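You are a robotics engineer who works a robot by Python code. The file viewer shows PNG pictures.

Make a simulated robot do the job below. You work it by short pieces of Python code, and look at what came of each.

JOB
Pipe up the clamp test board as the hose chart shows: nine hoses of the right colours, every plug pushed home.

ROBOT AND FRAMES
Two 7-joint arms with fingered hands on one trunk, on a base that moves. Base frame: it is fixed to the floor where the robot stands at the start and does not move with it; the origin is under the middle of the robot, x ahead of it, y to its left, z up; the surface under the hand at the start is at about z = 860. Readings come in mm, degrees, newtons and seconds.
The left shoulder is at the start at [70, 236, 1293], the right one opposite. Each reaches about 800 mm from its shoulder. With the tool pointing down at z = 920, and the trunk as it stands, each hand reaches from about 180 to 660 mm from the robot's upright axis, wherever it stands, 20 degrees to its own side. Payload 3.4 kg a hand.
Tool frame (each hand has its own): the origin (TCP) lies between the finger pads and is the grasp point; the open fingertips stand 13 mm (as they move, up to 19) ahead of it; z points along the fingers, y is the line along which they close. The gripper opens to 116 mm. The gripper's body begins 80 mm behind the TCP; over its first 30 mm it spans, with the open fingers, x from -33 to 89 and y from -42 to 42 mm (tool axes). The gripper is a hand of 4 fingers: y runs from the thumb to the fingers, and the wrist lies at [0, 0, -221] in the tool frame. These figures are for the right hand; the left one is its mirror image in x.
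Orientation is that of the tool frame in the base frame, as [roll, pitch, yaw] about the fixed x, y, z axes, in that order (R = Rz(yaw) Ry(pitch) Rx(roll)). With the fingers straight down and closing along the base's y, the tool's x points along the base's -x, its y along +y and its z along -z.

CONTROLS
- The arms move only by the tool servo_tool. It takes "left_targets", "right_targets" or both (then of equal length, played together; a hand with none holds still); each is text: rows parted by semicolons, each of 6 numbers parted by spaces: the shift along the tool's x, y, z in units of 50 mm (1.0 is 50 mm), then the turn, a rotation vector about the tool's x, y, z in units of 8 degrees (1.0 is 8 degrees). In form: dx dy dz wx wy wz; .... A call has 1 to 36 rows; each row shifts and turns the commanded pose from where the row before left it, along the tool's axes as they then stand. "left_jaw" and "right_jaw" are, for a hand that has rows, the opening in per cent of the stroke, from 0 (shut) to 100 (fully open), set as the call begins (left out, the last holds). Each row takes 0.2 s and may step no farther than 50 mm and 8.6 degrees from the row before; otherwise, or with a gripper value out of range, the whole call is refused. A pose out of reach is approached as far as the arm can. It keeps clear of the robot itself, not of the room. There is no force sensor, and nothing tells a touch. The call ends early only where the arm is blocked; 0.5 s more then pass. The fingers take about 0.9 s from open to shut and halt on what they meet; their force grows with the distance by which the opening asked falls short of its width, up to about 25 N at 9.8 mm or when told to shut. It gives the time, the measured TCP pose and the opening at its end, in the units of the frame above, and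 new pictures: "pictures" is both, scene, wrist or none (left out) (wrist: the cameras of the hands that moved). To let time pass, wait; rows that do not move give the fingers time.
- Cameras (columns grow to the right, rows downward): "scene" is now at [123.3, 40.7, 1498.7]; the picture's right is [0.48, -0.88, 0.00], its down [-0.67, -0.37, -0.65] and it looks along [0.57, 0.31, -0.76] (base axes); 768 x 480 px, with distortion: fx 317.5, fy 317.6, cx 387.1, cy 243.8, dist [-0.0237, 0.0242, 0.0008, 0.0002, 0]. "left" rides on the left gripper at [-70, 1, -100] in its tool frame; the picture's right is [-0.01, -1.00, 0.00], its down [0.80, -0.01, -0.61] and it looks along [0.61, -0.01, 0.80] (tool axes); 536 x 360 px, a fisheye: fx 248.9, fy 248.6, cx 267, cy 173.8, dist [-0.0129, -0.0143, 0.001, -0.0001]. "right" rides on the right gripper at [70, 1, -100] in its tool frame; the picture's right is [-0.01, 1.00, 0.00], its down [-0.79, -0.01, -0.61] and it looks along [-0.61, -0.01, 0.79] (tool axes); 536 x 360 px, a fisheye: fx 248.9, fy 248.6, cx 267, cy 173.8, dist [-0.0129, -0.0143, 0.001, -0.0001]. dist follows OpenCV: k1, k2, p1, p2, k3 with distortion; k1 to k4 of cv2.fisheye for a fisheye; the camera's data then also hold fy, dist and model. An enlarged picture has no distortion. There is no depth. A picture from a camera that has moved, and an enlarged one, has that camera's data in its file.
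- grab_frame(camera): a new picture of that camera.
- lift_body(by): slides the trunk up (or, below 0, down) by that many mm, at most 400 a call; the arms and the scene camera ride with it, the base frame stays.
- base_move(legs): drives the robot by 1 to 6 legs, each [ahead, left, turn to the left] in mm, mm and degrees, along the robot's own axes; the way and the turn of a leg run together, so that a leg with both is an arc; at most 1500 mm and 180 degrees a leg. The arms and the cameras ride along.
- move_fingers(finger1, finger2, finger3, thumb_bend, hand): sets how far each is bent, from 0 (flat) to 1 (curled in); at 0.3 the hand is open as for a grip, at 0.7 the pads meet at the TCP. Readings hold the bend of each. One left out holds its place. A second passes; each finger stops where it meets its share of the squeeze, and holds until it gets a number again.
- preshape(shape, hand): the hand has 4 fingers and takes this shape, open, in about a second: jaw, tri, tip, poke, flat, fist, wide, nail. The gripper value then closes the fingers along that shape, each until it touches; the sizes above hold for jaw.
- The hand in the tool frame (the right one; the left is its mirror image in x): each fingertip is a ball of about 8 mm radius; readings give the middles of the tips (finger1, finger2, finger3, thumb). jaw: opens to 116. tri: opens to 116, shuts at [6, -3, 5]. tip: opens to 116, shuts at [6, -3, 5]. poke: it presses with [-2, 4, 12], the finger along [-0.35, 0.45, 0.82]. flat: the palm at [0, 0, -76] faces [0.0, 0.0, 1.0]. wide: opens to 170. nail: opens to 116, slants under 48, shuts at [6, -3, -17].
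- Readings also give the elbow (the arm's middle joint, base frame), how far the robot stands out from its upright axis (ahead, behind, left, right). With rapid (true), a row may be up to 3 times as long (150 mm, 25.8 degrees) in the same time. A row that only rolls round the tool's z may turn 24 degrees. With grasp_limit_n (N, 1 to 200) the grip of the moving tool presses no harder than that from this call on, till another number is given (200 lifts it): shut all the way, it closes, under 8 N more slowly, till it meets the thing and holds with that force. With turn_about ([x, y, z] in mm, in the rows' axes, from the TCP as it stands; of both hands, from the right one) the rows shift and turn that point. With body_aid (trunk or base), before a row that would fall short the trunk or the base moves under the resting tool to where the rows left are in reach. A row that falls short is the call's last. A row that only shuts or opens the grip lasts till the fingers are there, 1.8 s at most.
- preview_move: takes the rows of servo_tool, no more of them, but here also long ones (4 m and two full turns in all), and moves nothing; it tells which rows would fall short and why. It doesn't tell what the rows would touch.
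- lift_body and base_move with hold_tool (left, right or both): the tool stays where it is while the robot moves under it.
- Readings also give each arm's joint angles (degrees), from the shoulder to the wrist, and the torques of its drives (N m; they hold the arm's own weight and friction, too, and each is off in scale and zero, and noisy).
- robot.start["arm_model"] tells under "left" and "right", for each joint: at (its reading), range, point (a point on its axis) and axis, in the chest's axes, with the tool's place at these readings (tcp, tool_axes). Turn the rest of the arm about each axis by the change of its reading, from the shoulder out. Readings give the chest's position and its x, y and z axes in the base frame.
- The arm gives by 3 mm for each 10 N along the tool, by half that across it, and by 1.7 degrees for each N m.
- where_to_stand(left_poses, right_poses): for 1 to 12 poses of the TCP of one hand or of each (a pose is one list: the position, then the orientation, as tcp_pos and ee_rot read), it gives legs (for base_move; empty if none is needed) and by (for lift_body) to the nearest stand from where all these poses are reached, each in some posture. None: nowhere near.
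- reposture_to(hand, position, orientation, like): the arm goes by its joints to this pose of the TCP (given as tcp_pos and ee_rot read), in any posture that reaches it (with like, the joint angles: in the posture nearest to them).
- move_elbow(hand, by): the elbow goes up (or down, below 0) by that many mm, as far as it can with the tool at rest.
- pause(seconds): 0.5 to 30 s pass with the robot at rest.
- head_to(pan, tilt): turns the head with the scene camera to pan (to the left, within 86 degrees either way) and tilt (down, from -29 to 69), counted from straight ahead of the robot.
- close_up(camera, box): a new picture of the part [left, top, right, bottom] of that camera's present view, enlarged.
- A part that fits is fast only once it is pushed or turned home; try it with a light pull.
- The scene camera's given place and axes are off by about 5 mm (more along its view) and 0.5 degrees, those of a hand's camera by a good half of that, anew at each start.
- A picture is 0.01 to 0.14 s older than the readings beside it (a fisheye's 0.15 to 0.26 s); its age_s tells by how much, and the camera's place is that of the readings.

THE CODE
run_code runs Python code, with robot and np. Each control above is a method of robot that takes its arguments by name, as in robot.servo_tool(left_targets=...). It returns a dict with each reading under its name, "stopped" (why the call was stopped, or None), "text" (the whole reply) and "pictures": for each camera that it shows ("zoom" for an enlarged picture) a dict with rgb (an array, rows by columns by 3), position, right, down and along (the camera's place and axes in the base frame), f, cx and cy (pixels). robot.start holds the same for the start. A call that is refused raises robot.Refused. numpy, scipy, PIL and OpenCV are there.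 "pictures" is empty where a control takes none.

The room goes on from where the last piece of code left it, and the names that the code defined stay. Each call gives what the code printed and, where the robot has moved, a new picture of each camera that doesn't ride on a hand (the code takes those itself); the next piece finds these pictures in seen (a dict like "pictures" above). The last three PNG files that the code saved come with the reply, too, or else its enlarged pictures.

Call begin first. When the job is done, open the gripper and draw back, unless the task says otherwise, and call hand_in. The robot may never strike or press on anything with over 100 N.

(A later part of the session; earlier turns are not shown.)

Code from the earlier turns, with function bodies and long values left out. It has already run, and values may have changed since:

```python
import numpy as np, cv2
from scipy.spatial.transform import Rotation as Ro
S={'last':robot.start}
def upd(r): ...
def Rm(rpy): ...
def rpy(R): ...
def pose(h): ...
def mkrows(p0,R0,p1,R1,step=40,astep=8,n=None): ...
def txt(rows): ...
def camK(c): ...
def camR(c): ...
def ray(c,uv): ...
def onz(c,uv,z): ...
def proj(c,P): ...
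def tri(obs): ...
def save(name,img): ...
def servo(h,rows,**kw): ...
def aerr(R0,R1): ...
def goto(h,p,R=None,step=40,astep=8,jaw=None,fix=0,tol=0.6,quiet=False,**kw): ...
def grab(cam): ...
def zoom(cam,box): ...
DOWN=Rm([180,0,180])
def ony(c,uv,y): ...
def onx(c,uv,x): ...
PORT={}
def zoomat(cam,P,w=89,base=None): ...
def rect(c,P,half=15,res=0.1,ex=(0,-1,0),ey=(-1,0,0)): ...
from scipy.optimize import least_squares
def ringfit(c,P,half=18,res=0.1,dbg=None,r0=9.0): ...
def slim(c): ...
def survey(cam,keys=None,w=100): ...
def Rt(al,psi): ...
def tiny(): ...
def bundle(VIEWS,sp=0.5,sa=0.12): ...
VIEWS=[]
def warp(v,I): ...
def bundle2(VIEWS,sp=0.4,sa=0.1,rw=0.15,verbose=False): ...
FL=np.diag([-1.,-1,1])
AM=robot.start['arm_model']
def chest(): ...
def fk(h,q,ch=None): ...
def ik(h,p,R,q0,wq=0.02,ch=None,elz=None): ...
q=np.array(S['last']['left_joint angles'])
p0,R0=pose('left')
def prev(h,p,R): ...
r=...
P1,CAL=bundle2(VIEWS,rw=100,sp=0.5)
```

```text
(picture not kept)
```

```python
PORT.update(P1)
_ray,_proj=ray,proj
def ray(c,uv):
    v=_ray(c,uv)
    if 'I' in c: R=camR(c);v=warp(v@R,c['I'])@R.T
    return v
def proj(c,P):
    P=np.array(P,float).reshape(-1,3)
    if 'I' in c:
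        R=camR(c);X=warp((P-c['position'])@R,-c['I']);P=c['position']+100*X@R.T
    return _proj(c,P)
def setcam(c,p,R):
    c['position']=np.array(p,float);c['right'],c['down'],c['along']=R.T.copy()
def corr(c,cam):
    c=dict(c);C=CAL[cam];R=camR(c);U,_,Vt=np.linalg.svd(R);R=U@Vt
    setcam(c,c['position']+R@C[:3],R@Ro.from_rotvec(np.radians(C[3:6])).as_matrix());c['I']=C[6:];c['cam']=cam
    if cam!='scene': c['tp'],c['tR']=pose(cam)
    return c
def grab(cam): return corr(robot.grab_frame(camera=cam)['pictures'][cam],cam)
def zoom(cam,box): return corr(robot.close_up(camera=cam,box=[float(b) for b in box])['pictures']['zoom'],cam)
import pickle
pickle.dump(dict(PORT=PORT,CAL=CAL),open('cal.pkl','wb'))
goto('left',[520,250,1020],Rt(0,0)@FL)
goto('left',[510,320,940],Rt(0,0)@FL,fix=1)
upd(robot.pause(seconds=0.5))
c=grab('left');za=zoomat('left',[500,330,866],w=110,base=c)
save('a',cv2.resize(c['rgb'],None,fx=2,fy=2,interpolation=cv2.INTER_CUBIC));save('b',za['rgb'])
```

```text
left at [ 518.8  249.6 1021.6] err [-1.2 -0.4  1.6] ang 0.24 q [ 68.  66. -72. 104. -99.  90. 126.]
left at [509.7 320.7 940.2] err [-0.3  0.7  0.2] ang 0.30 q [  61.   71.  -78.   95. -100.   76.  114.]
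at 119 s; pictures: scene, a.png, b.png
```

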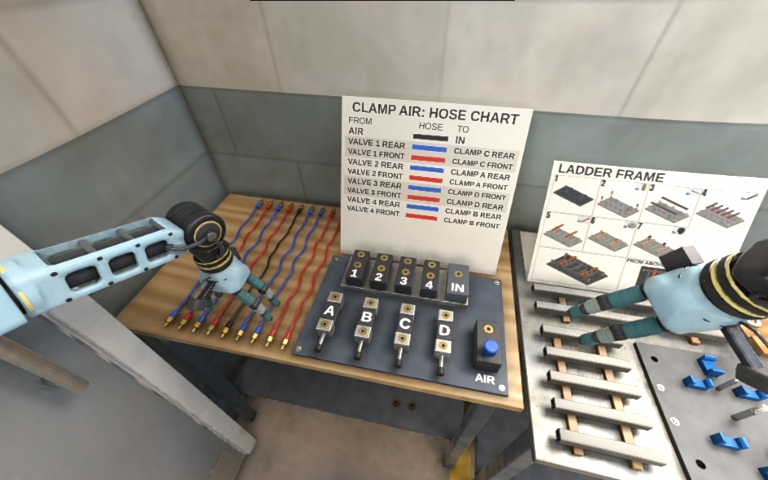

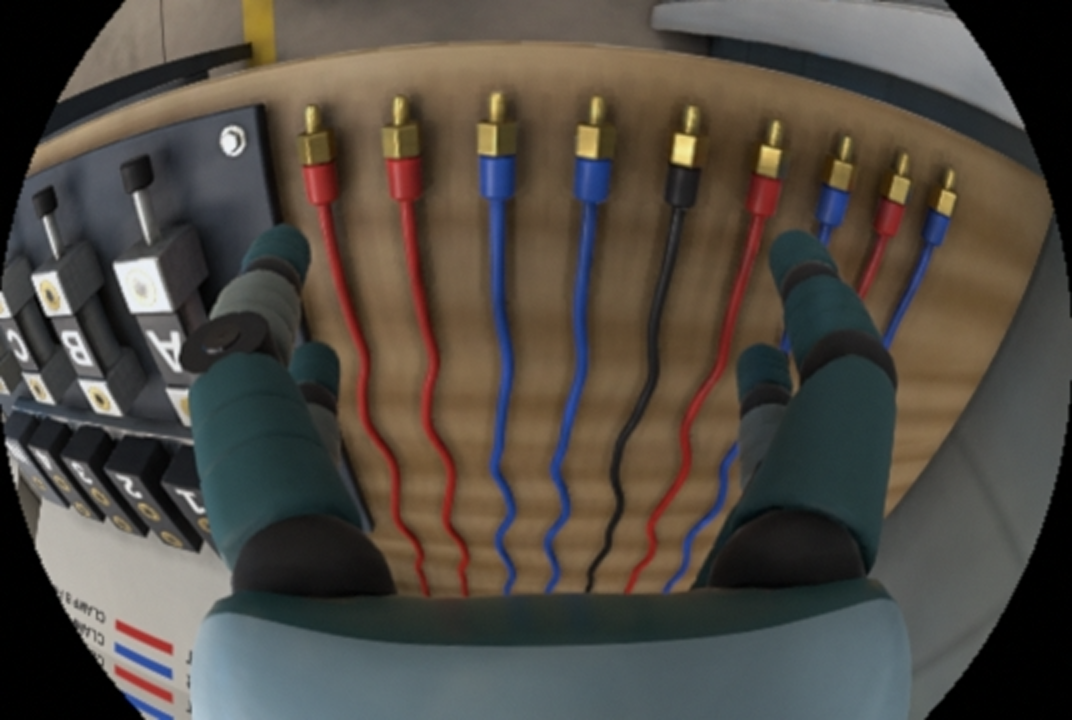

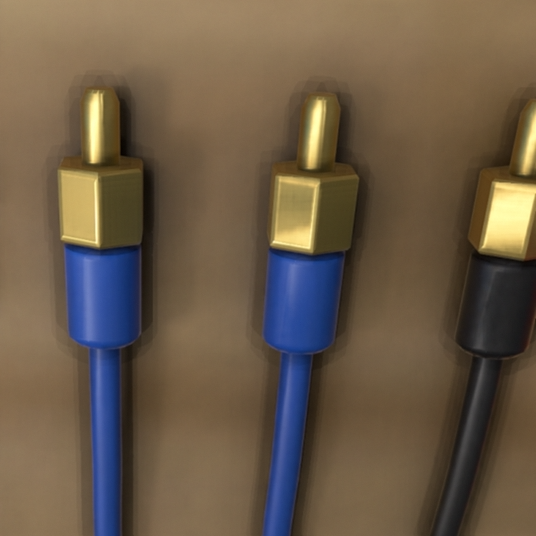

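```python
goto('left',[560,380,930],Rt(0,0)@FL)
upd(robot.pause(seconds=0.5))
c=grab('left');zb=zoomat('left',[500,335,866],w=110,base=c);cb=c
save('a',cv2.resize(c['rgb'],None,fx=2,fy=2,interpolation=cv2.INTER_CUBIC))
def gridded(im,P,half,res):
    im=im.copy();n=im.shape[0]
    for k in range(-int(half//5)*5,int(half)+1,5):
        j=int(round((k+half)/res));cv2.line(im,(j,0),(j,8),(255,255,255),1);cv2.line(im,(0,j),(8,j),(255,255,255),1)
        cv2.putText(im,str(k),(j-8,20),0,0.35,(255,255,255));cv2.putText(im,str(k),(10,j+4),0,0.35,(255,255,255))
    return im
P=[500,335,866.5]
save('b',np.hstack([gridded(rect(z,P,35,0.1),P,35,0.1) for z in (za,zb)]))
```

```text
left at [559.9 379.8 929.4] err [-0.1 -0.2 -0.6] ang 0.62 q [ 63.  62. -76.  71. -98.  76.  98.]
at 120 s; pictures: scene, a.png, b.png
```

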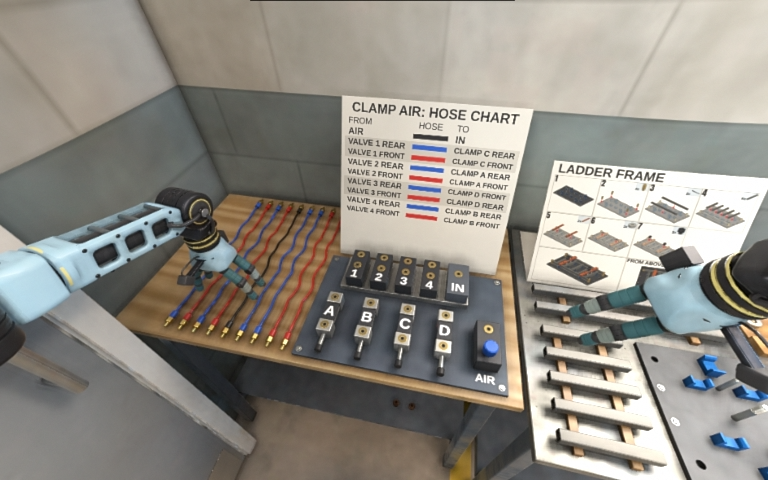

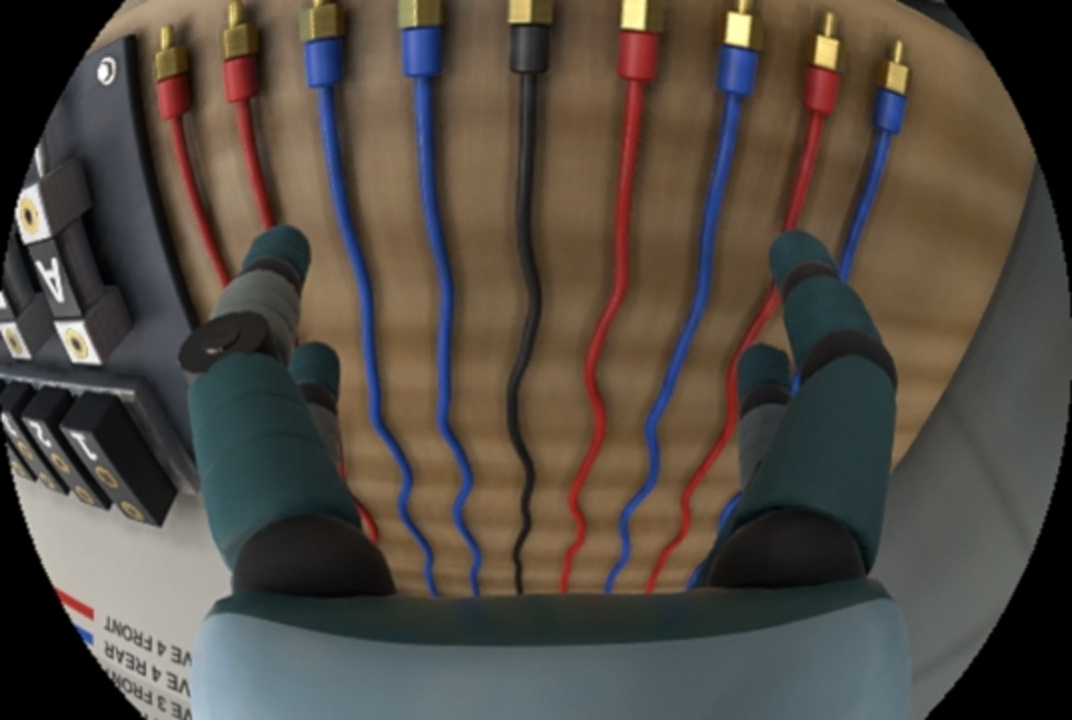

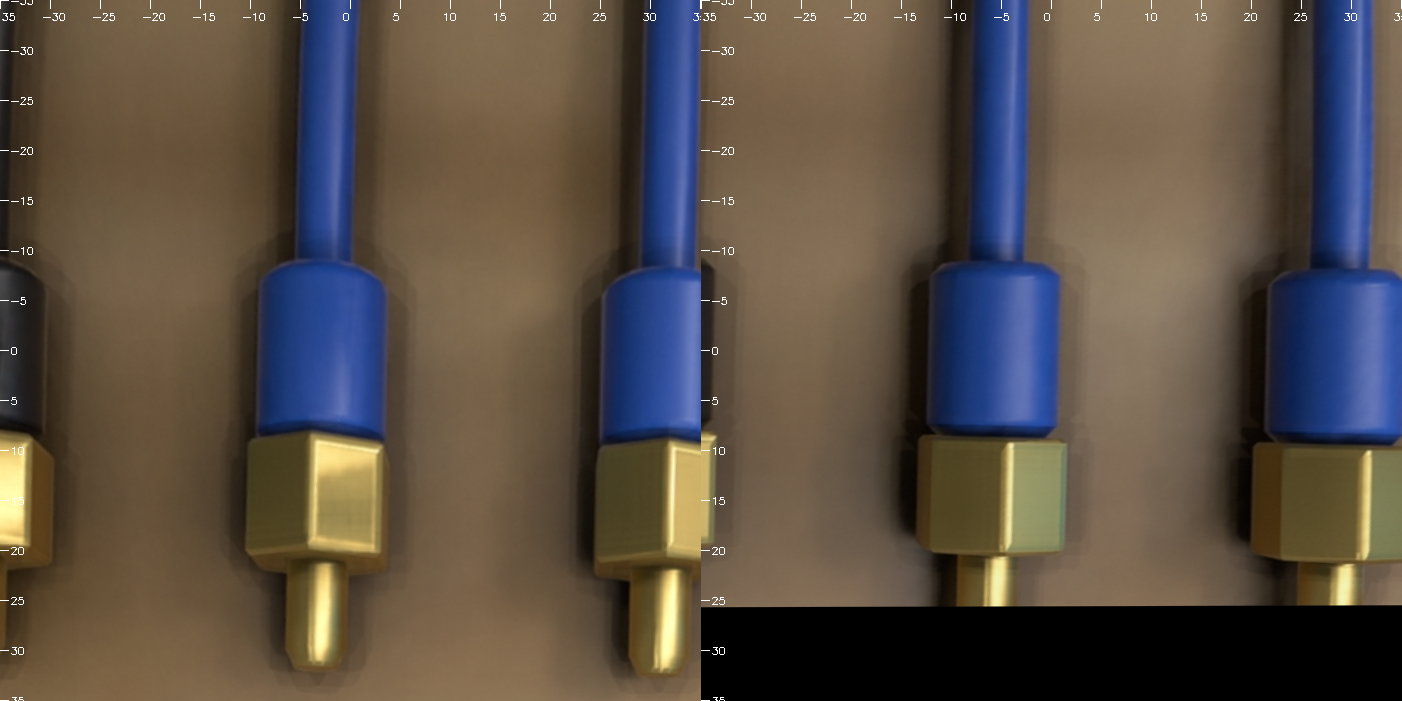

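```python
def cmask(rgb,col):
    x=rgb.astype(np.float32);R_,G_,B_=x[...,0],x[...,1],x[...,2]
    if col=='blue': return (B_>1.25*R_+8)&(B_>1.3*G_)
    if col=='red': return (R_>2.1*G_+5)&(R_>2.0*B_)
    if col=='black': return (np.max(x,2)<70)&(np.max(x,2)-np.min(x,2)<14)
obs=[]
for p in [[530,430,950],[500,250,950],[470,330,950]]:
    goto('left',p,Rt(0,0)@FL,quiet=True);upd(robot.pause(seconds=0.5))
    obs.append(zoomat('left',[500,335,862],w=100))
obs=[za,zb]+obs
def sleevec(z,zz):
    P=np.array([500,338,zz]);im=rect(z,P,15,0.1);m=cmask(im,'blue').astype(np.uint8)
    m=cv2.morphologyEx(m,cv2.MORPH_CLOSE,np.ones((9,9)));m=cv2.morphologyEx(m,cv2.MORPH_OPEN,np.ones((1,85)))
    ys,xs=np.nonzero(m);return P+(xs.mean()*0.1-15)*np.array([0,-1,0])+(ys.min()*0.1-15-0.0+8)*np.array([-1,0,0])
for zz in [858,861,864]:
    print(zz,np.array([sleevec(z,zz)[:2] for z in obs]).T)
print(tri([(z,proj(z,sleevec(z,861))[0]) for z in obs]))
P=[495,338,861]
save('b',np.hstack([gridded(rect(z,P,30,0.1),P,30,0.1)[:,150:450] for z in obs]))
```

```text
858 [[503.4  501.5  503.   503.4  504.  ]
 [338.81 338.62 337.94 338.12 338.72]]
861 [[502.3  501.2  502.1  502.1  502.3 ]
 [338.45 339.28 339.31 336.71 338.54]]
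864 [[501.1  500.9  501.3  500.8  500.6 ]
 [338.09 339.95 340.66 335.3  338.36]]
(array([502.49, 338.46, 859.25]), [0.40375215526548797, 1.2808012612167712, 0.04347290519867602, 0.8995177643652355, 0.6476948857593455])
at 126 s; pictures: scene, b.png
```

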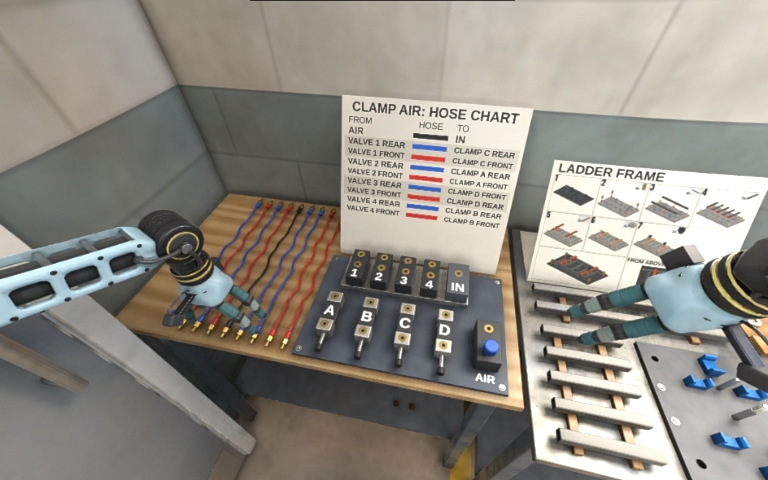

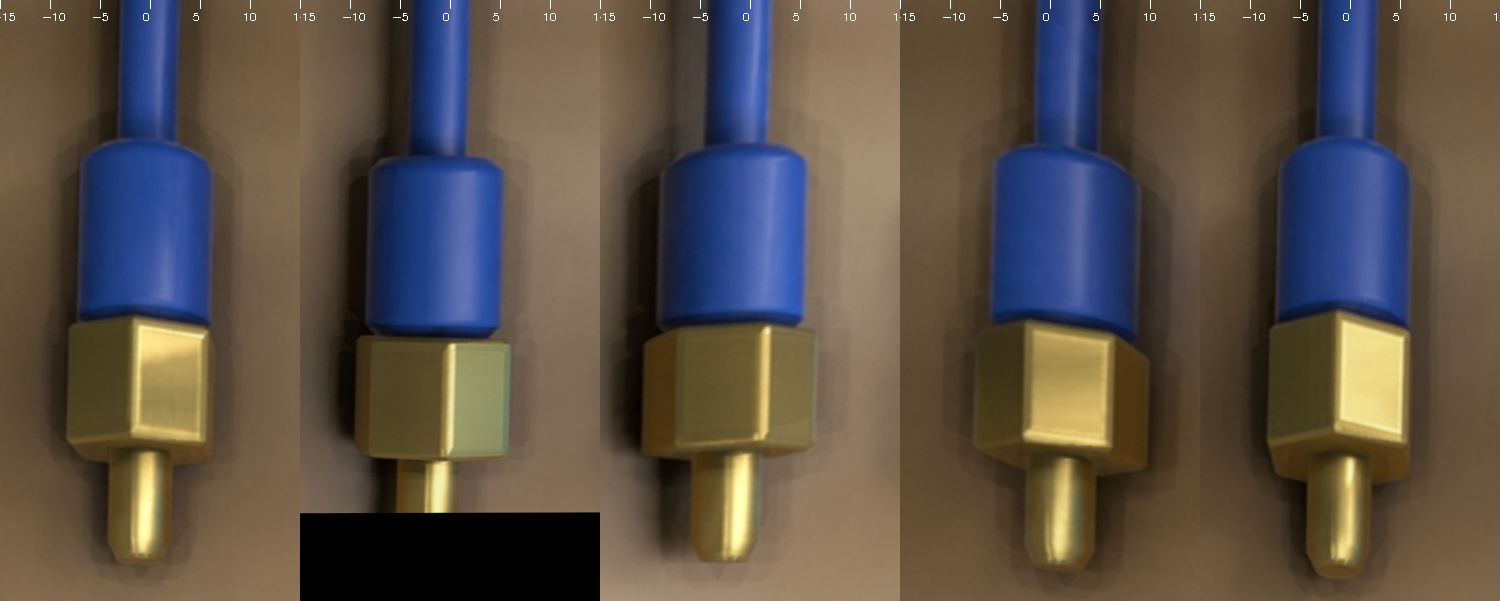

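```python
PIN={'left':np.array([-19.,0,5]),'right':np.array([19.,0,5])}
def RH(h,al,psi): return Rt(al,psi)@(FL if h=='left' else np.eye(3))
def pinch(h): p,R=pose(h);return p+R@PIN[h]
def gop(h,P,R=None,**kw):
    if R is None: R=pose(h)[1]
    return goto(h,np.array(P,float)-R@PIN[h],R,**kw)
def prevp(h,P,R): return prev(h,np.array(P,float)-R@PIN[h],R)
def topview(c,x0,x1,y0,y1,z,res=0.5,tick=20):
    xs=np.arange(x1,x0,-res);ys=np.arange(y1,y0,-res);Y,X=np.meshgrid(ys,xs)
    uv=proj(c,np.c_[X.ravel(),Y.ravel(),np.full(X.size,z)]).reshape(*X.shape,2).astype(np.float32)
    im=cv2.remap(c['rgb'],uv[...,0],uv[...,1],cv2.INTER_CUBIC);raw=im.copy()
    for y in range(int(np.ceil(y0/tick))*tick,int(y1),tick):
        j=int((y1-y)/res);cv2.line(im,(j,0),(j,7),(255,255,255),1);cv2.putText(im,str(y),(j-11,18),0,0.36,(255,255,255))
    for x in range(int(np.ceil(x0/tick))*tick,int(x1),tick):
        j=int((x1-x)/res);cv2.line(im,(0,j),(7,j),(255,255,255),1);cv2.putText(im,str(x),(9,j+4),0,0.36,(255,255,255))
    return im,raw,xs,ys
goto('left',[520,350,1060],RH('left',15,0))
r=upd(robot.lift_body(by=-60));print(r['chest position'],r['right_tcp_pos'],r['right_elbow'])
r=gop('left',[620,375,905],RH('left',25,0),jaw=20);print(r['left_elbow'],r['left_fingertips'])
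upd(robot.pause(seconds=0.5))
c=grab('left');z=zoomat('left',[620,375,855],w=150,base=c)
im,raw,xs,ys=topview(z,560,680,315,435,855,0.25,10)
save('a',cv2.resize(c['rgb'],None,fx=1.5,fy=1.5,interpolation=cv2.INTER_CUBIC));save('b',im)
```

```text
left at [ 521.3  349.5 1062. ] err [ 1.3 -0.5  2. ] ang 0.20 q [ 67.  86. -69. 109. -98.  75. 113.]
[56.1, -68.7, 1235.5] [479.6, -330.4, 1060.5] [195.4, -571.9, 1209.1]
left at [635.2 371.8 916.8] err [ 0.09 -3.2  -0.76] ang 0.48 q [  63.   68.  -76.   80. -105.   54.  105.]
[245.9, 408.9, 1182.9] [[-19.5, 25.4, 5.0], [18.4, 27.0, 5.4], [19.3, -27.3, 4.8], [-18.5, -22.1, 4.6]]
at 130 s; pictures: scene, a.png, b.png
```

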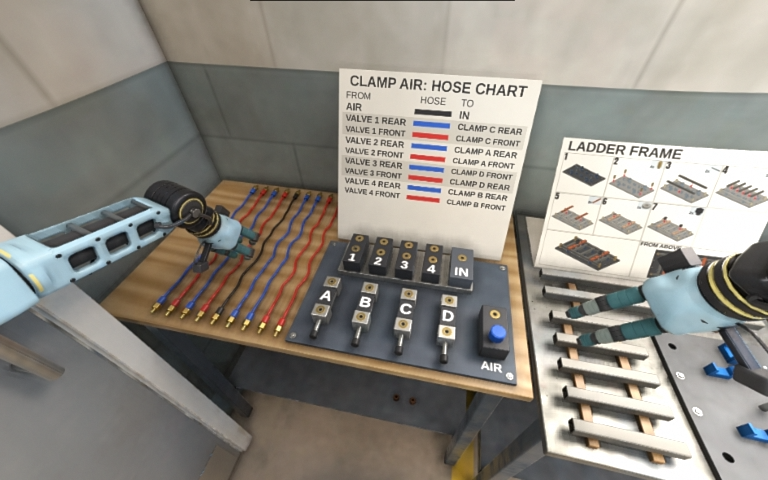

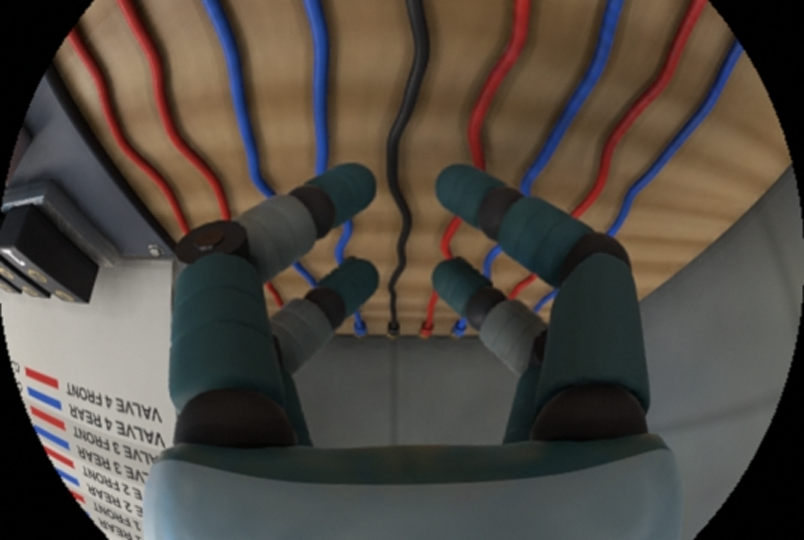

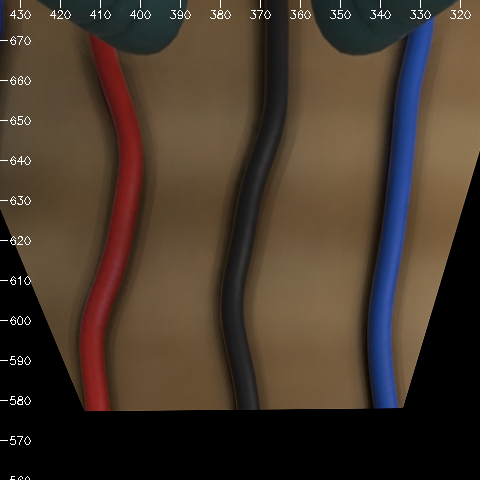

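```python
r=gop('left',[622,374.5,875],RH('left',25,0),jaw=15,fix=2)
r=gop('left',[622,374.5,861],RH('left',25,0),fix=1,step=8);print(r['left_fingertips'],r['left_joint torques'])
upd(robot.pause(seconds=0.5))
c=grab('left');z=zoomat('left',pinch('left'),w=120,base=c);save('a',z['rgb'])
print(pinch('left'))
```

```text
left at [638.1 374.3 886.1] err [ 0.99 -0.2  -1.46] ang 0.45 q [  60.   65.  -76.   77. -105.   50.  104.]
left at [639.6 373.8 873.7] err [ 2.49 -0.7   0.14] ang 0.35 q [  59.   64.  -76.   75. -106.   48.  104.]
[[-18.9, 17.7, 3.9], [19.6, 15.0, 4.0], [19.3, -16.0, 4.4], [-19.1, -17.1, 4.6]] [8.62, 4.37, 5.26, 0.23, -0.19, -0.28, -0.07]
[624.56 374.2  861.06]
at 135 s; pictures: scene, a.png
```

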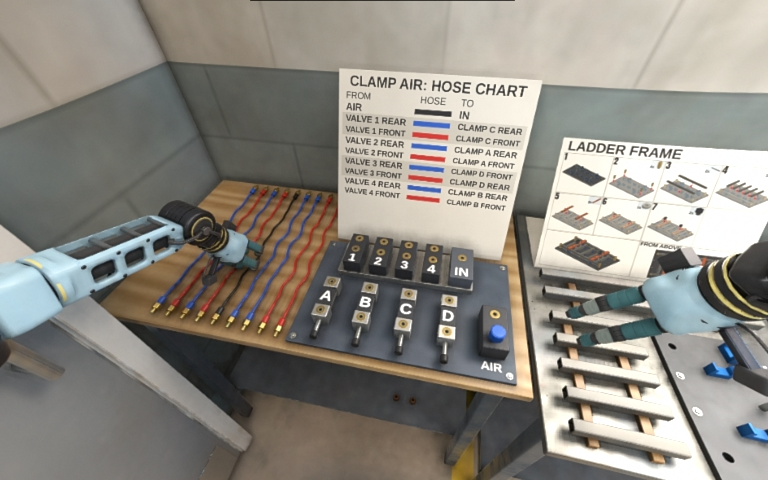

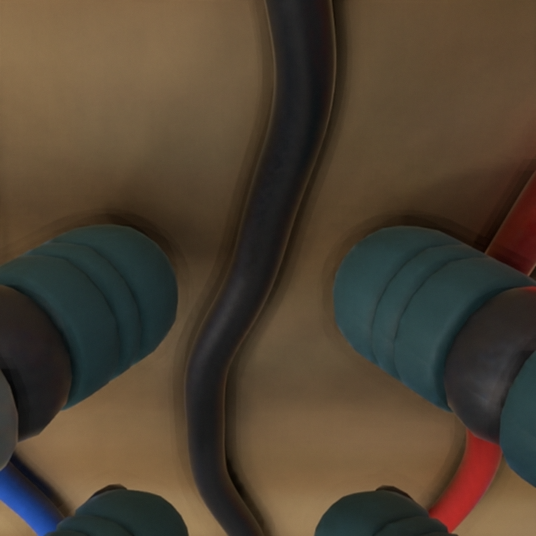

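```python
def rel(h,d,step=8,**kw):
    p,R=pose(h);return servo(h,mkrows(p,R,p+np.array(d,float),R,step),**kw)
def jaw(h,j,n=2,**kw): return upd(robot.servo_tool(**{h+'_targets':';'.join(['0 0 0 0 0 0']*n),h+'_jaw':j},**kw))
r=rel('left',[0,0,-1.5]);print(pinch('left'),r['left_joint torques'])
r=jaw('left',0,grasp_limit_n=15);print(r['left_width'],r['left_fingertips'])
z1_=zoomat('left',pinch('left'),w=120)
r=rel('left',[0,0,40]);print(r['left_width'],r['left_fingertips'])
upd(robot.pause(seconds=0.5))
z2_=zoomat('left',pinch('left'),w=120);save('a',np.hstack([z1_['rgb'],z2_['rgb']]))
```

```text
[623.06 374.9  859.66] [7.74, 5.1, 4.99, 0.74, -0.28, -0.37, 0.02]
0.1 [[-18.5, 8.2, 5.3], [19.1, 6.2, 7.3], [19.0, -5.2, 5.2], [-19.4, -4.4, 6.6]]
0.1 [[-19.0, 6.6, 6.6], [18.3, 4.8, 5.4], [18.7, -6.3, 6.0], [-18.7, -4.6, 5.4]]
at 141 s; pictures: scene, a.png
```

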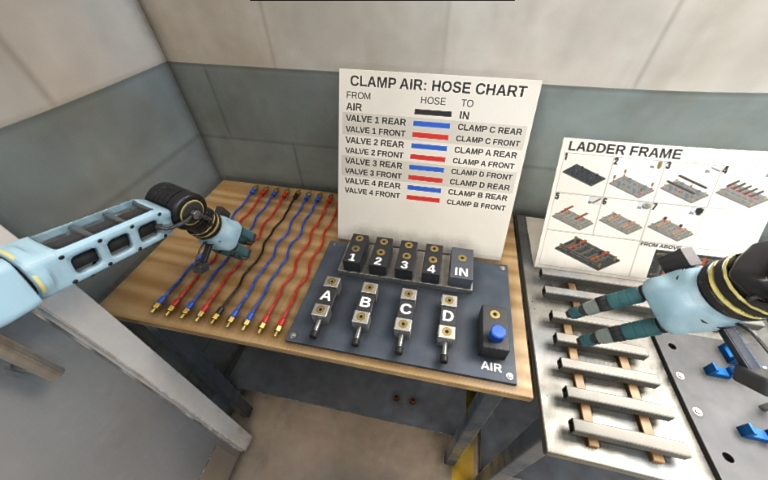

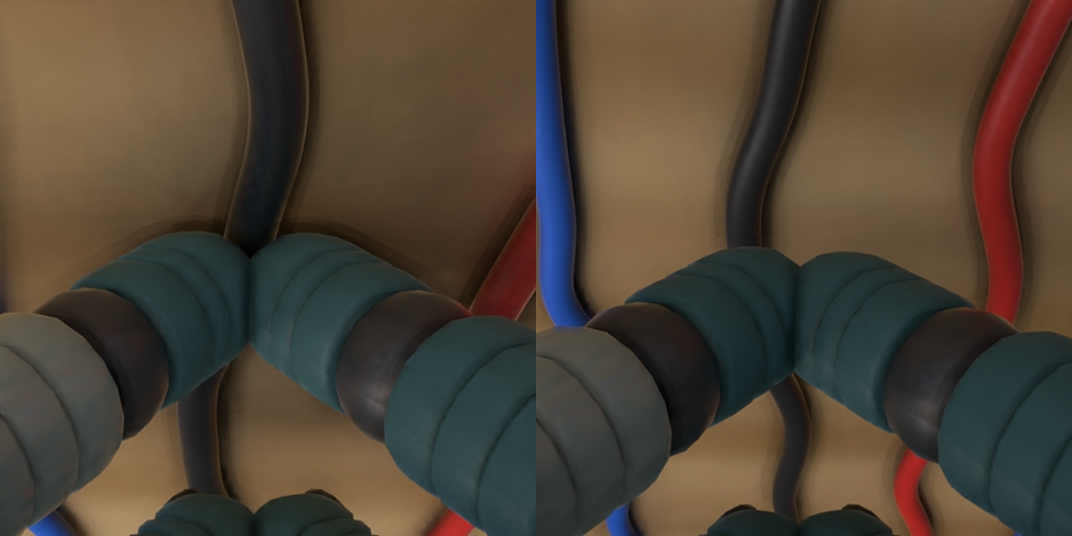

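```python
r=gop('left',[622,374.5,875],RH('left',25,0),jaw=15,fix=1)
r=gop('left',[622,374.5,863],RH('left',25,0),step=6)
ims=[]
for i in range(6):
    r=rel('left',[0,0,-1.5]);r=upd(robot.pause(seconds=0.5))
    print(pinch('left'),r['left_joint torques'],r['left_fingertips'][0],r['left_fingertips'][3])
    ims.append(zoom('left',[207,60,327,180])['rgb'][100:480])
save('a',cv2.resize(np.vstack([np.hstack(ims[:3]),np.hstack(ims[3:])]),None,fx=0.8,fy=0.8,interpolation=cv2.INTER_AREA))
```

```text
left at [637.5 374.1 887.9] err [ 0.39 -0.4   0.34] ang 0.40 q [  60.   65.  -75.   77. -105.   50.  104.]
left at [637.9 377.  875.5] err [ 0.79  2.5  -0.06] ang 0.18 q [  59.   64.  -76.   75. -105.   49.  103.]
[620.89 376.26 861.24] [8.11, 4.77, 5.25, 0.55, -0.23, -0.28, -0.04] [-18.8, 16.5, 3.6] [-18.1, -17.1, 4.9]
[623.09 376.36 859.94] [7.99, 4.66, 5.13, 0.6, -0.21, -0.28, -0.02] [-18.8, 16.5, 3.6] [-18.1, -17.1, 4.9]
[623.07 376.37 859.87] [7.32, 4.17, 4.37, 0.67, -0.15, -0.03, -0.02] [-18.8, 16.5, 3.6] [-18.1, -17.1, 4.9]
[622.97 375.63 859.97] [5.33, 3.94, 3.02, 0.01, -0.25, 0.28, -0.07] [-19.1, 16.7, 4.8] [-18.1, -17.1, 4.9]
[620.17 375.93 858.77] [4.03, 3.61, 2.51, 0.74, 0.05, 0.06, 0.01] [-19.2, 16.7, 4.9] [-18.5, -16.1, 5.0]
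[620.55 374.84 858.19] [3.78, 3.92, 1.88, -0.1, -0.24, 0.31, -0.01] [-19.1, 15.1, 4.4] [-18.1, -16.6, 3.7]
at 152 s; pictures: scene, a.png
```

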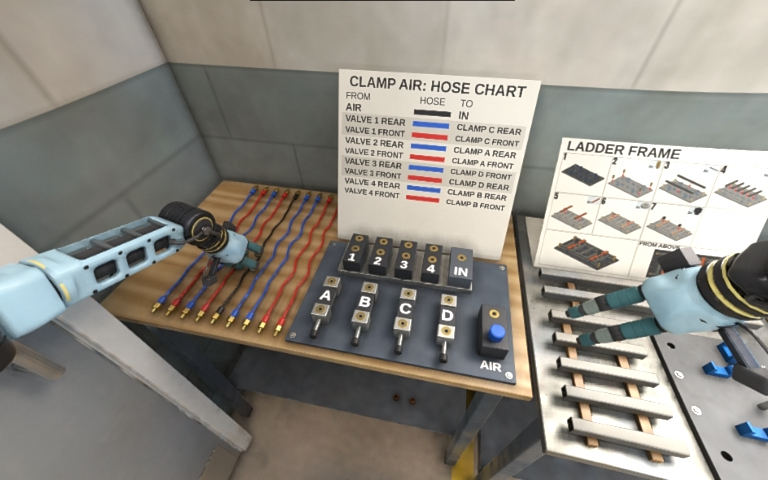

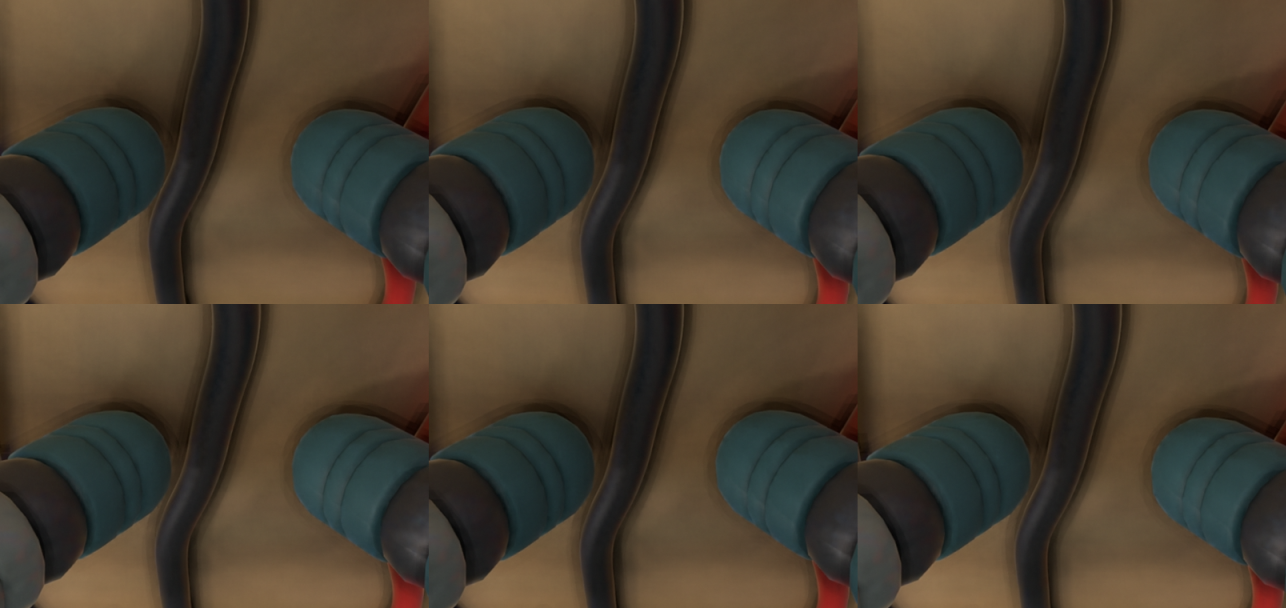

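```python
r=rel('left',[0,-2,1.0])
r=jaw('left',0,grasp_limit_n=6);print(r['left_width'],r['left_fingertips'],r['left_joint torques'])
z1_=zoom('left',[207,60,327,180])
r=rel('left',[0,0,30],step=6);print(r['left_width'],r['left_fingertips'])
upd(robot.pause(seconds=0.5))
z2_=zoom('left',[207,60,327,180]);save('a',np.hstack([z1_['rgb'],z2_['rgb']]))
```

```text
0.0 [[-18.8, 9.9, 6.4], [18.9, 5.3, 6.2], [18.9, -8.6, 6.3], [-18.1, -5.1, 5.6]] [3.8, 5.02, 1.46, -1.51, -0.68, 0.59, -0.19]
0.0 [[-18.8, 9.9, 6.4], [18.8, 4.1, 7.5], [19.7, -7.4, 6.4], [-18.5, -4.1, 5.9]]
at 156 s; pictures: scene, a.png
```

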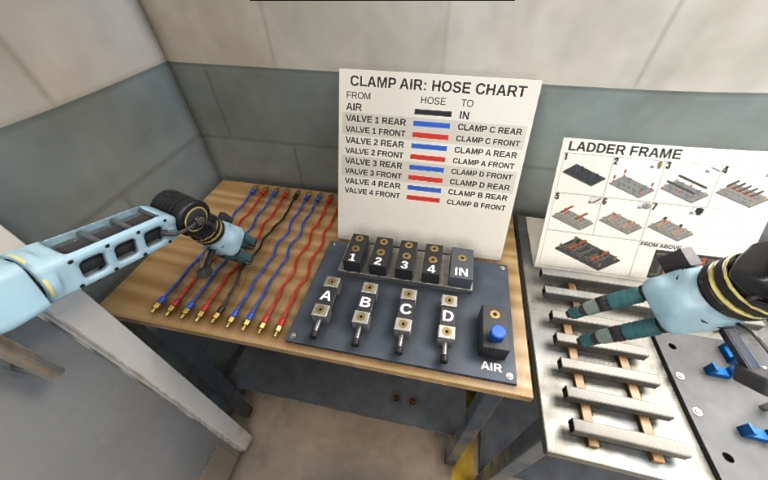

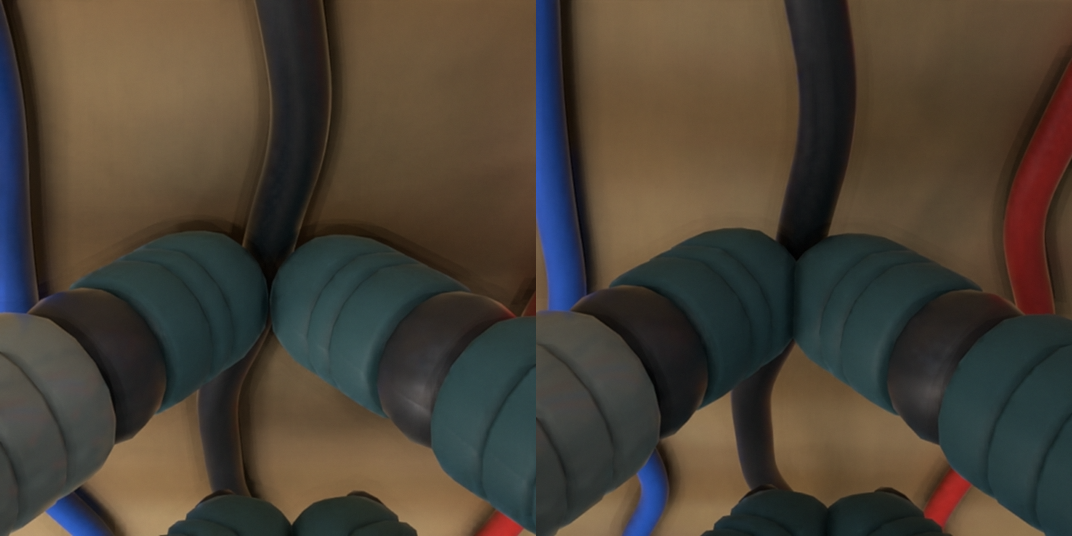

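```python
r=rel('left',[0,0,70],step=7);print(r['left_width'],r['left_fingertips'],pinch('left'))
upd(robot.pause(seconds=1))
z1_=zoom('left',[207,60,327,180]);save('a',z1_['rgb'])
z=zoom('scene',[130,160,370,340]);save('b',z['rgb'])
```

```text
0.0 [[-18.8, 9.9, 6.4], [18.8, 4.1, 7.5], [19.7, -7.4, 6.4], [-18.5, -4.1, 5.9]] [623.42 374.05 953.21]
at 160 s; pictures: scene, a.png, b.png
```

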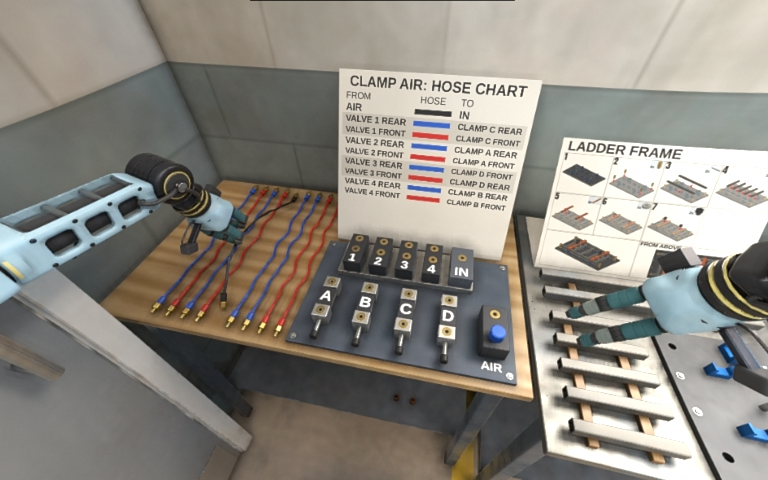

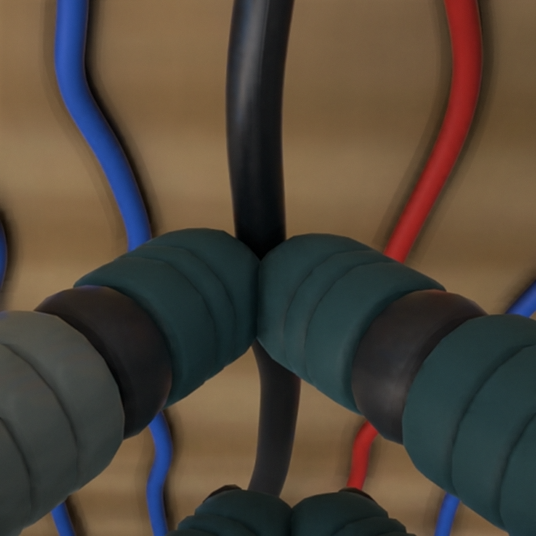

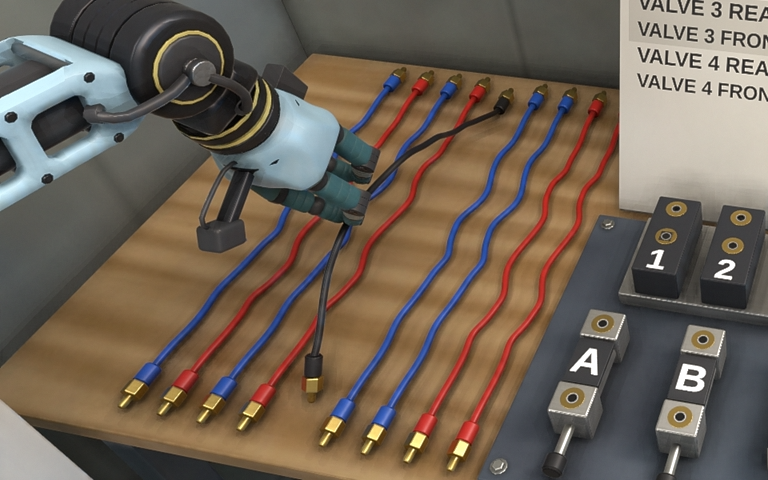

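```python
def lookR(h,campos,target,upish=(0,0,1)):
    # tool pose that puts the hand camera at campos, looking at target, hand body above the camera
    a=np.array(target,float)-campos;a/=np.linalg.norm(a)
    dn=np.array(upish,float);dn=dn-a*(dn@a);dn/=np.linalg.norm(dn)
    Rc=np.array([np.cross(dn,a),dn,a]).T
    s=1 if h=='right' else -1
    Rtc=np.array([[0,s,0],[-s*0.794,0,-0.608],[-s*0.608,0,0.794]]).T
    R=Rc@Rtc.T;U,_,Vt=np.linalg.svd(R);R=U@Vt
    return np.array(campos)-R@np.array([s*70,1,-100]),R
r=rel('left',[-30,0,130],step=10);print(r['left_width'],r['left_fingertips'],pinch('left'))
goto('right',[520,-150,1120],Rt(35,50))
if prev('right',[560,60,1080],Rt(45,80)): goto('right',[560,60,1080],Rt(45,80))
upd(robot.pause(seconds=1))
c=grab('right');save('a',cv2.resize(c['rgb'][::-1,::-1],None,fx=2,fy=2,interpolation=cv2.INTER_CUBIC))
```

```text
0.0 [[-19.0, 6.9, 5.1], [18.8, 6.3, 4.9], [18.6, -5.1, 4.8], [-18.3, -5.2, 4.6]] [ 593.77  373.56 1083.57]
right at [ 520.1 -146.4 1117.5] err [ 0.1  3.6 -2.5] ang 0.10 q [  63.   46.  -48.  124. -106.   85.  108.]
right at [ 561.8   56.1 1081.9] err [ 1.8 -3.9  1.9] ang 0.08 q [  65.   13.  -58.   88. -105.   69.   73.]
at 171 s; pictures: scene, a.png
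```

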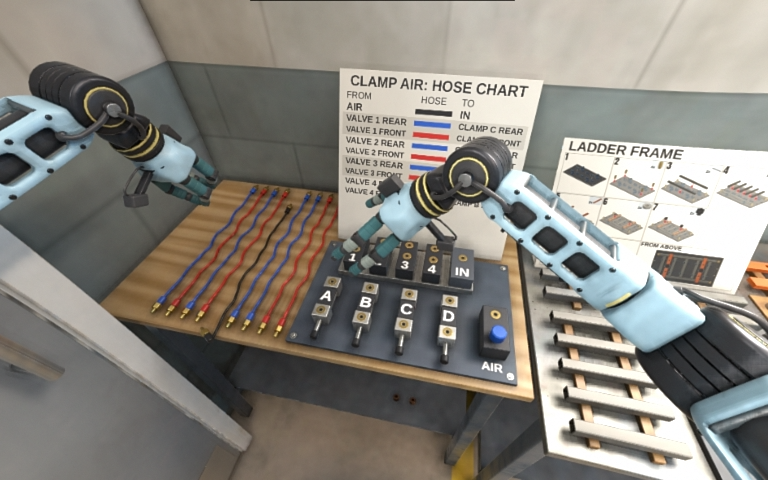

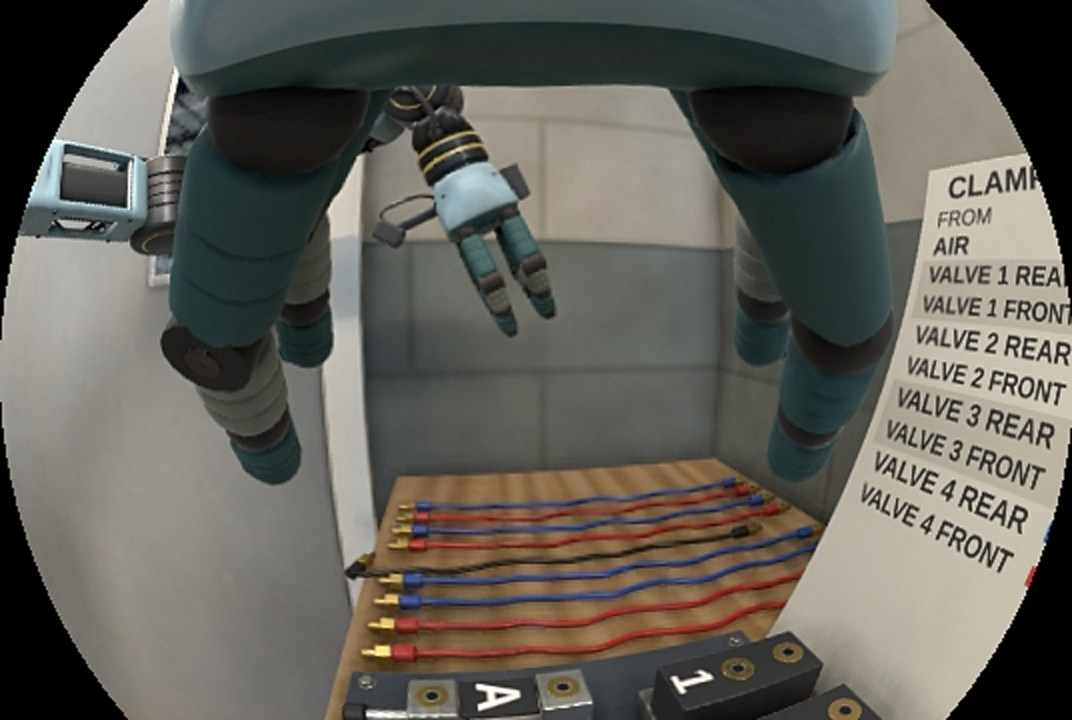

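```python
z1_=zoomat('right',[450,380,860],w=100);z2_=zoomat('scene',[450,380,860],w=128)
save('a',np.hstack([z1_['rgb'][:480],z2_['rgb']]))
r=gop('left',[480,380,960],RH('left',5,0),jaw=100)
upd(robot.pause(seconds=0.5))
c=grab('left');save('b',cv2.resize(c['rgb'][::-1,::-1],None,fx=2,fy=2,interpolation=cv2.INTER_CUBIC))
z=zoomat('left',[450,380,860],w=100);save('c',z['rgb'][::-1,::-1])
```

```text
left at [496.6 379.7 963. ] err [-1.89 -0.3  -3.64] ang 0.15 q [ 63.  84. -70. 101. -96.  79. 107.]
at 177 s; pictures: scene, a.png, b.png, c.png
```

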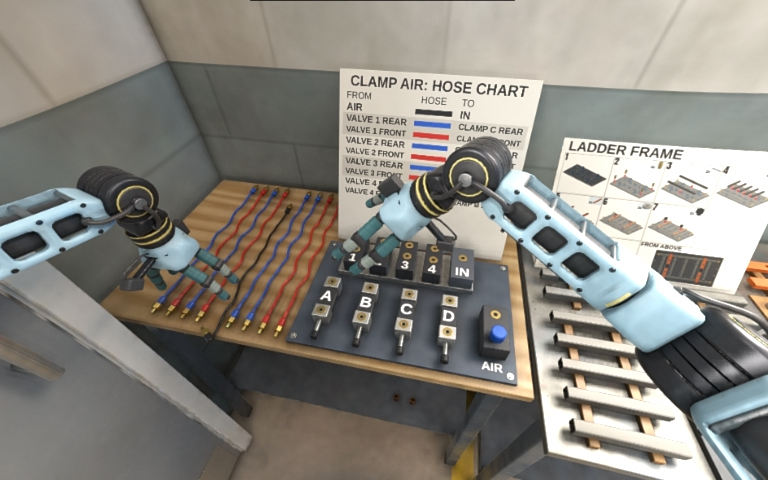

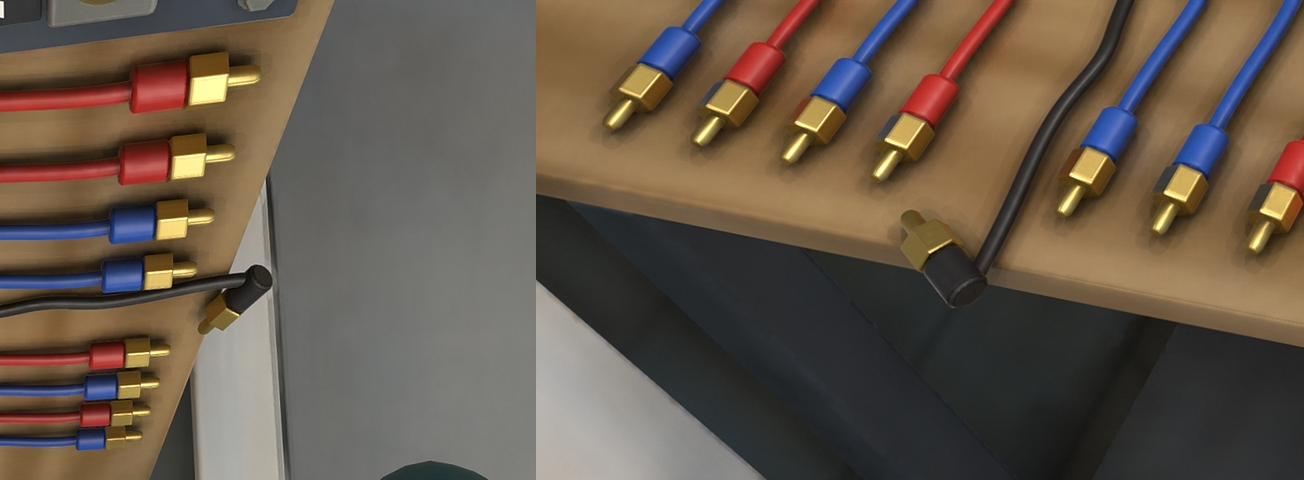

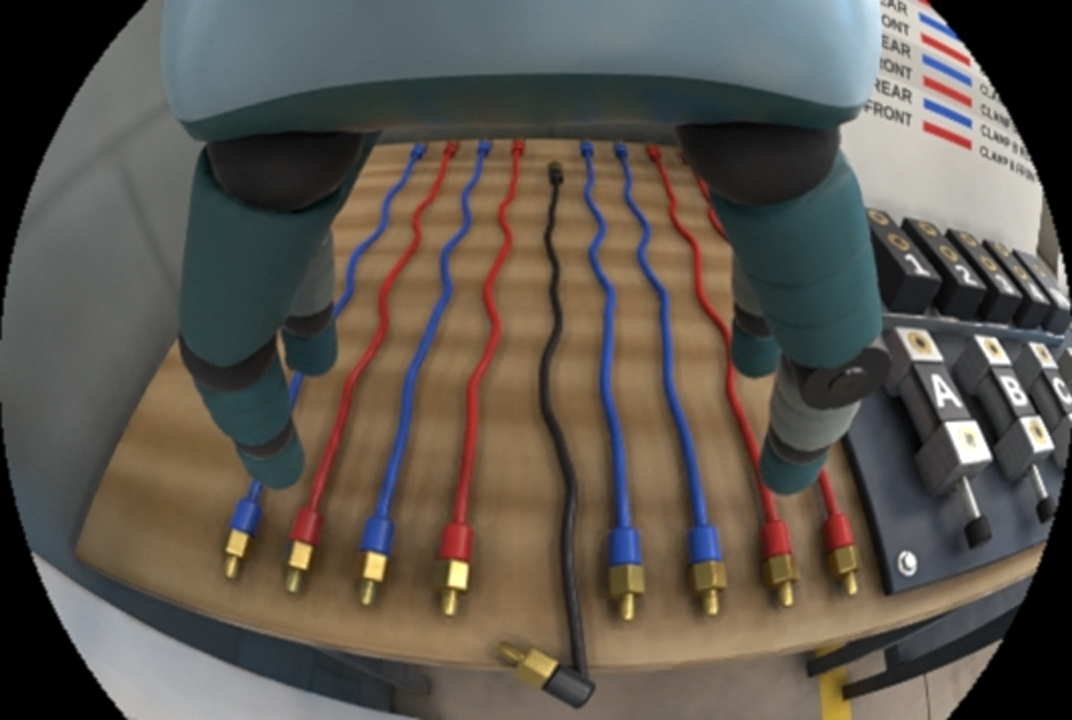

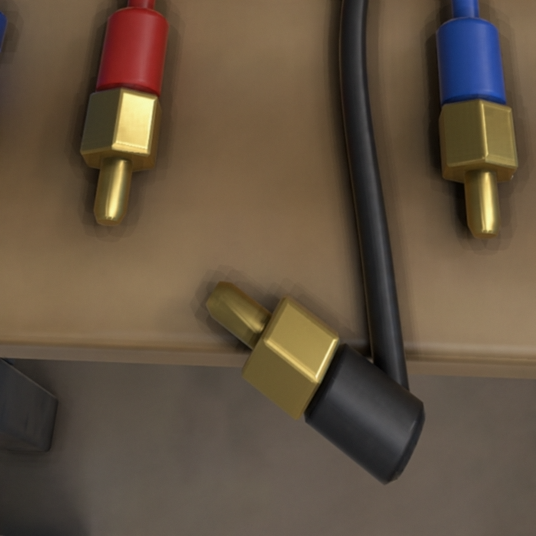

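```python
tip,e1=tri([(z,(320,244)),(z2_,(372,214)),(z1_,(203,331))]);rear,e2=tri([(z,(130,93)),(z2_,(432,292)),(z1_,(259,277))])
print(tip,e1,rear,e2,np.linalg.norm(tip-rear))
goto('right',[500,-120,1120],Rt(35,30))
```

```text
[457.71 389.51 861.28] [1.1079263399045076, 0.8099201632713087, 1.1159701892028737] [437.59 356.65 855.01] [0.28193896127029283, 0.4098232308518265, 0.3036410271810333] 39.03259333425975
right at [ 499.3 -118.8 1118.3] err [-0.7  1.2 -1.7] ang 0.22 q [  66.   36.  -54.  130. -121.   97.  138.]
at 180 s; pictures: scene
```

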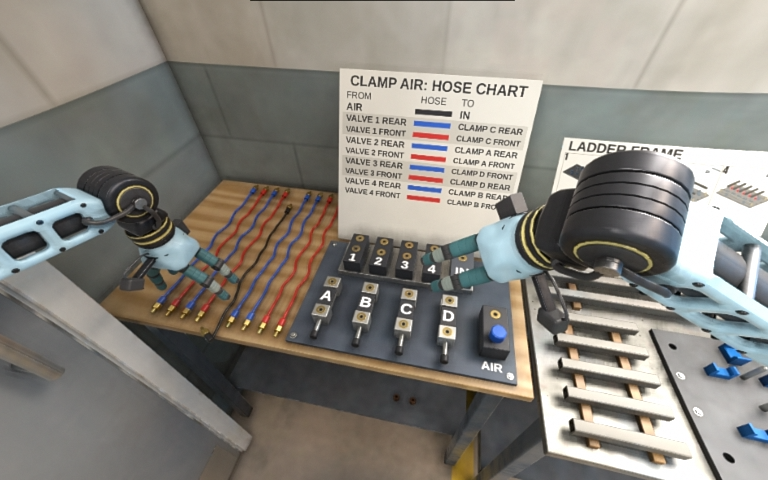

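```python
ax=(tip-rear)/np.linalg.norm(tip-rear);G=rear+ax*23;print(G)
R=RH('left',0,-112)
if prevp('left',G+[0,0,40],R):
    r=gop('left',G+[0,0,60],R,jaw=21);print(r['left_elbow'])
    r=gop('left',G+[0,0,22],R,fix=2)
    upd(robot.pause(seconds=0.5))
    z=zoomat('left',G,w=120)
    im=z['rgb'].copy()
    for P in [G,pinch('left')-[0,0,22],tip,rear]: cv2.circle(im,tuple(proj(z,P)[0].astype(int)),3,(0,255,0),-1)
    save('a',im)
```

```text
[449.44 376.01 858.71]
left at [443.5 358.  926.3] err [ 1.17 -0.4   2.59] ang 0.14 q [ 55.  89. -70. 110. -96.  76.   0.]
[158.5, 439.8, 1227.2]
left at [442.5 357.3 885.4] err [ 0.17 -1.1  -0.31] ang 0.30 q [ 51.  86. -72. 107. -99.  70.  -0.]
at 186 s; pictures: scene, a.png
```

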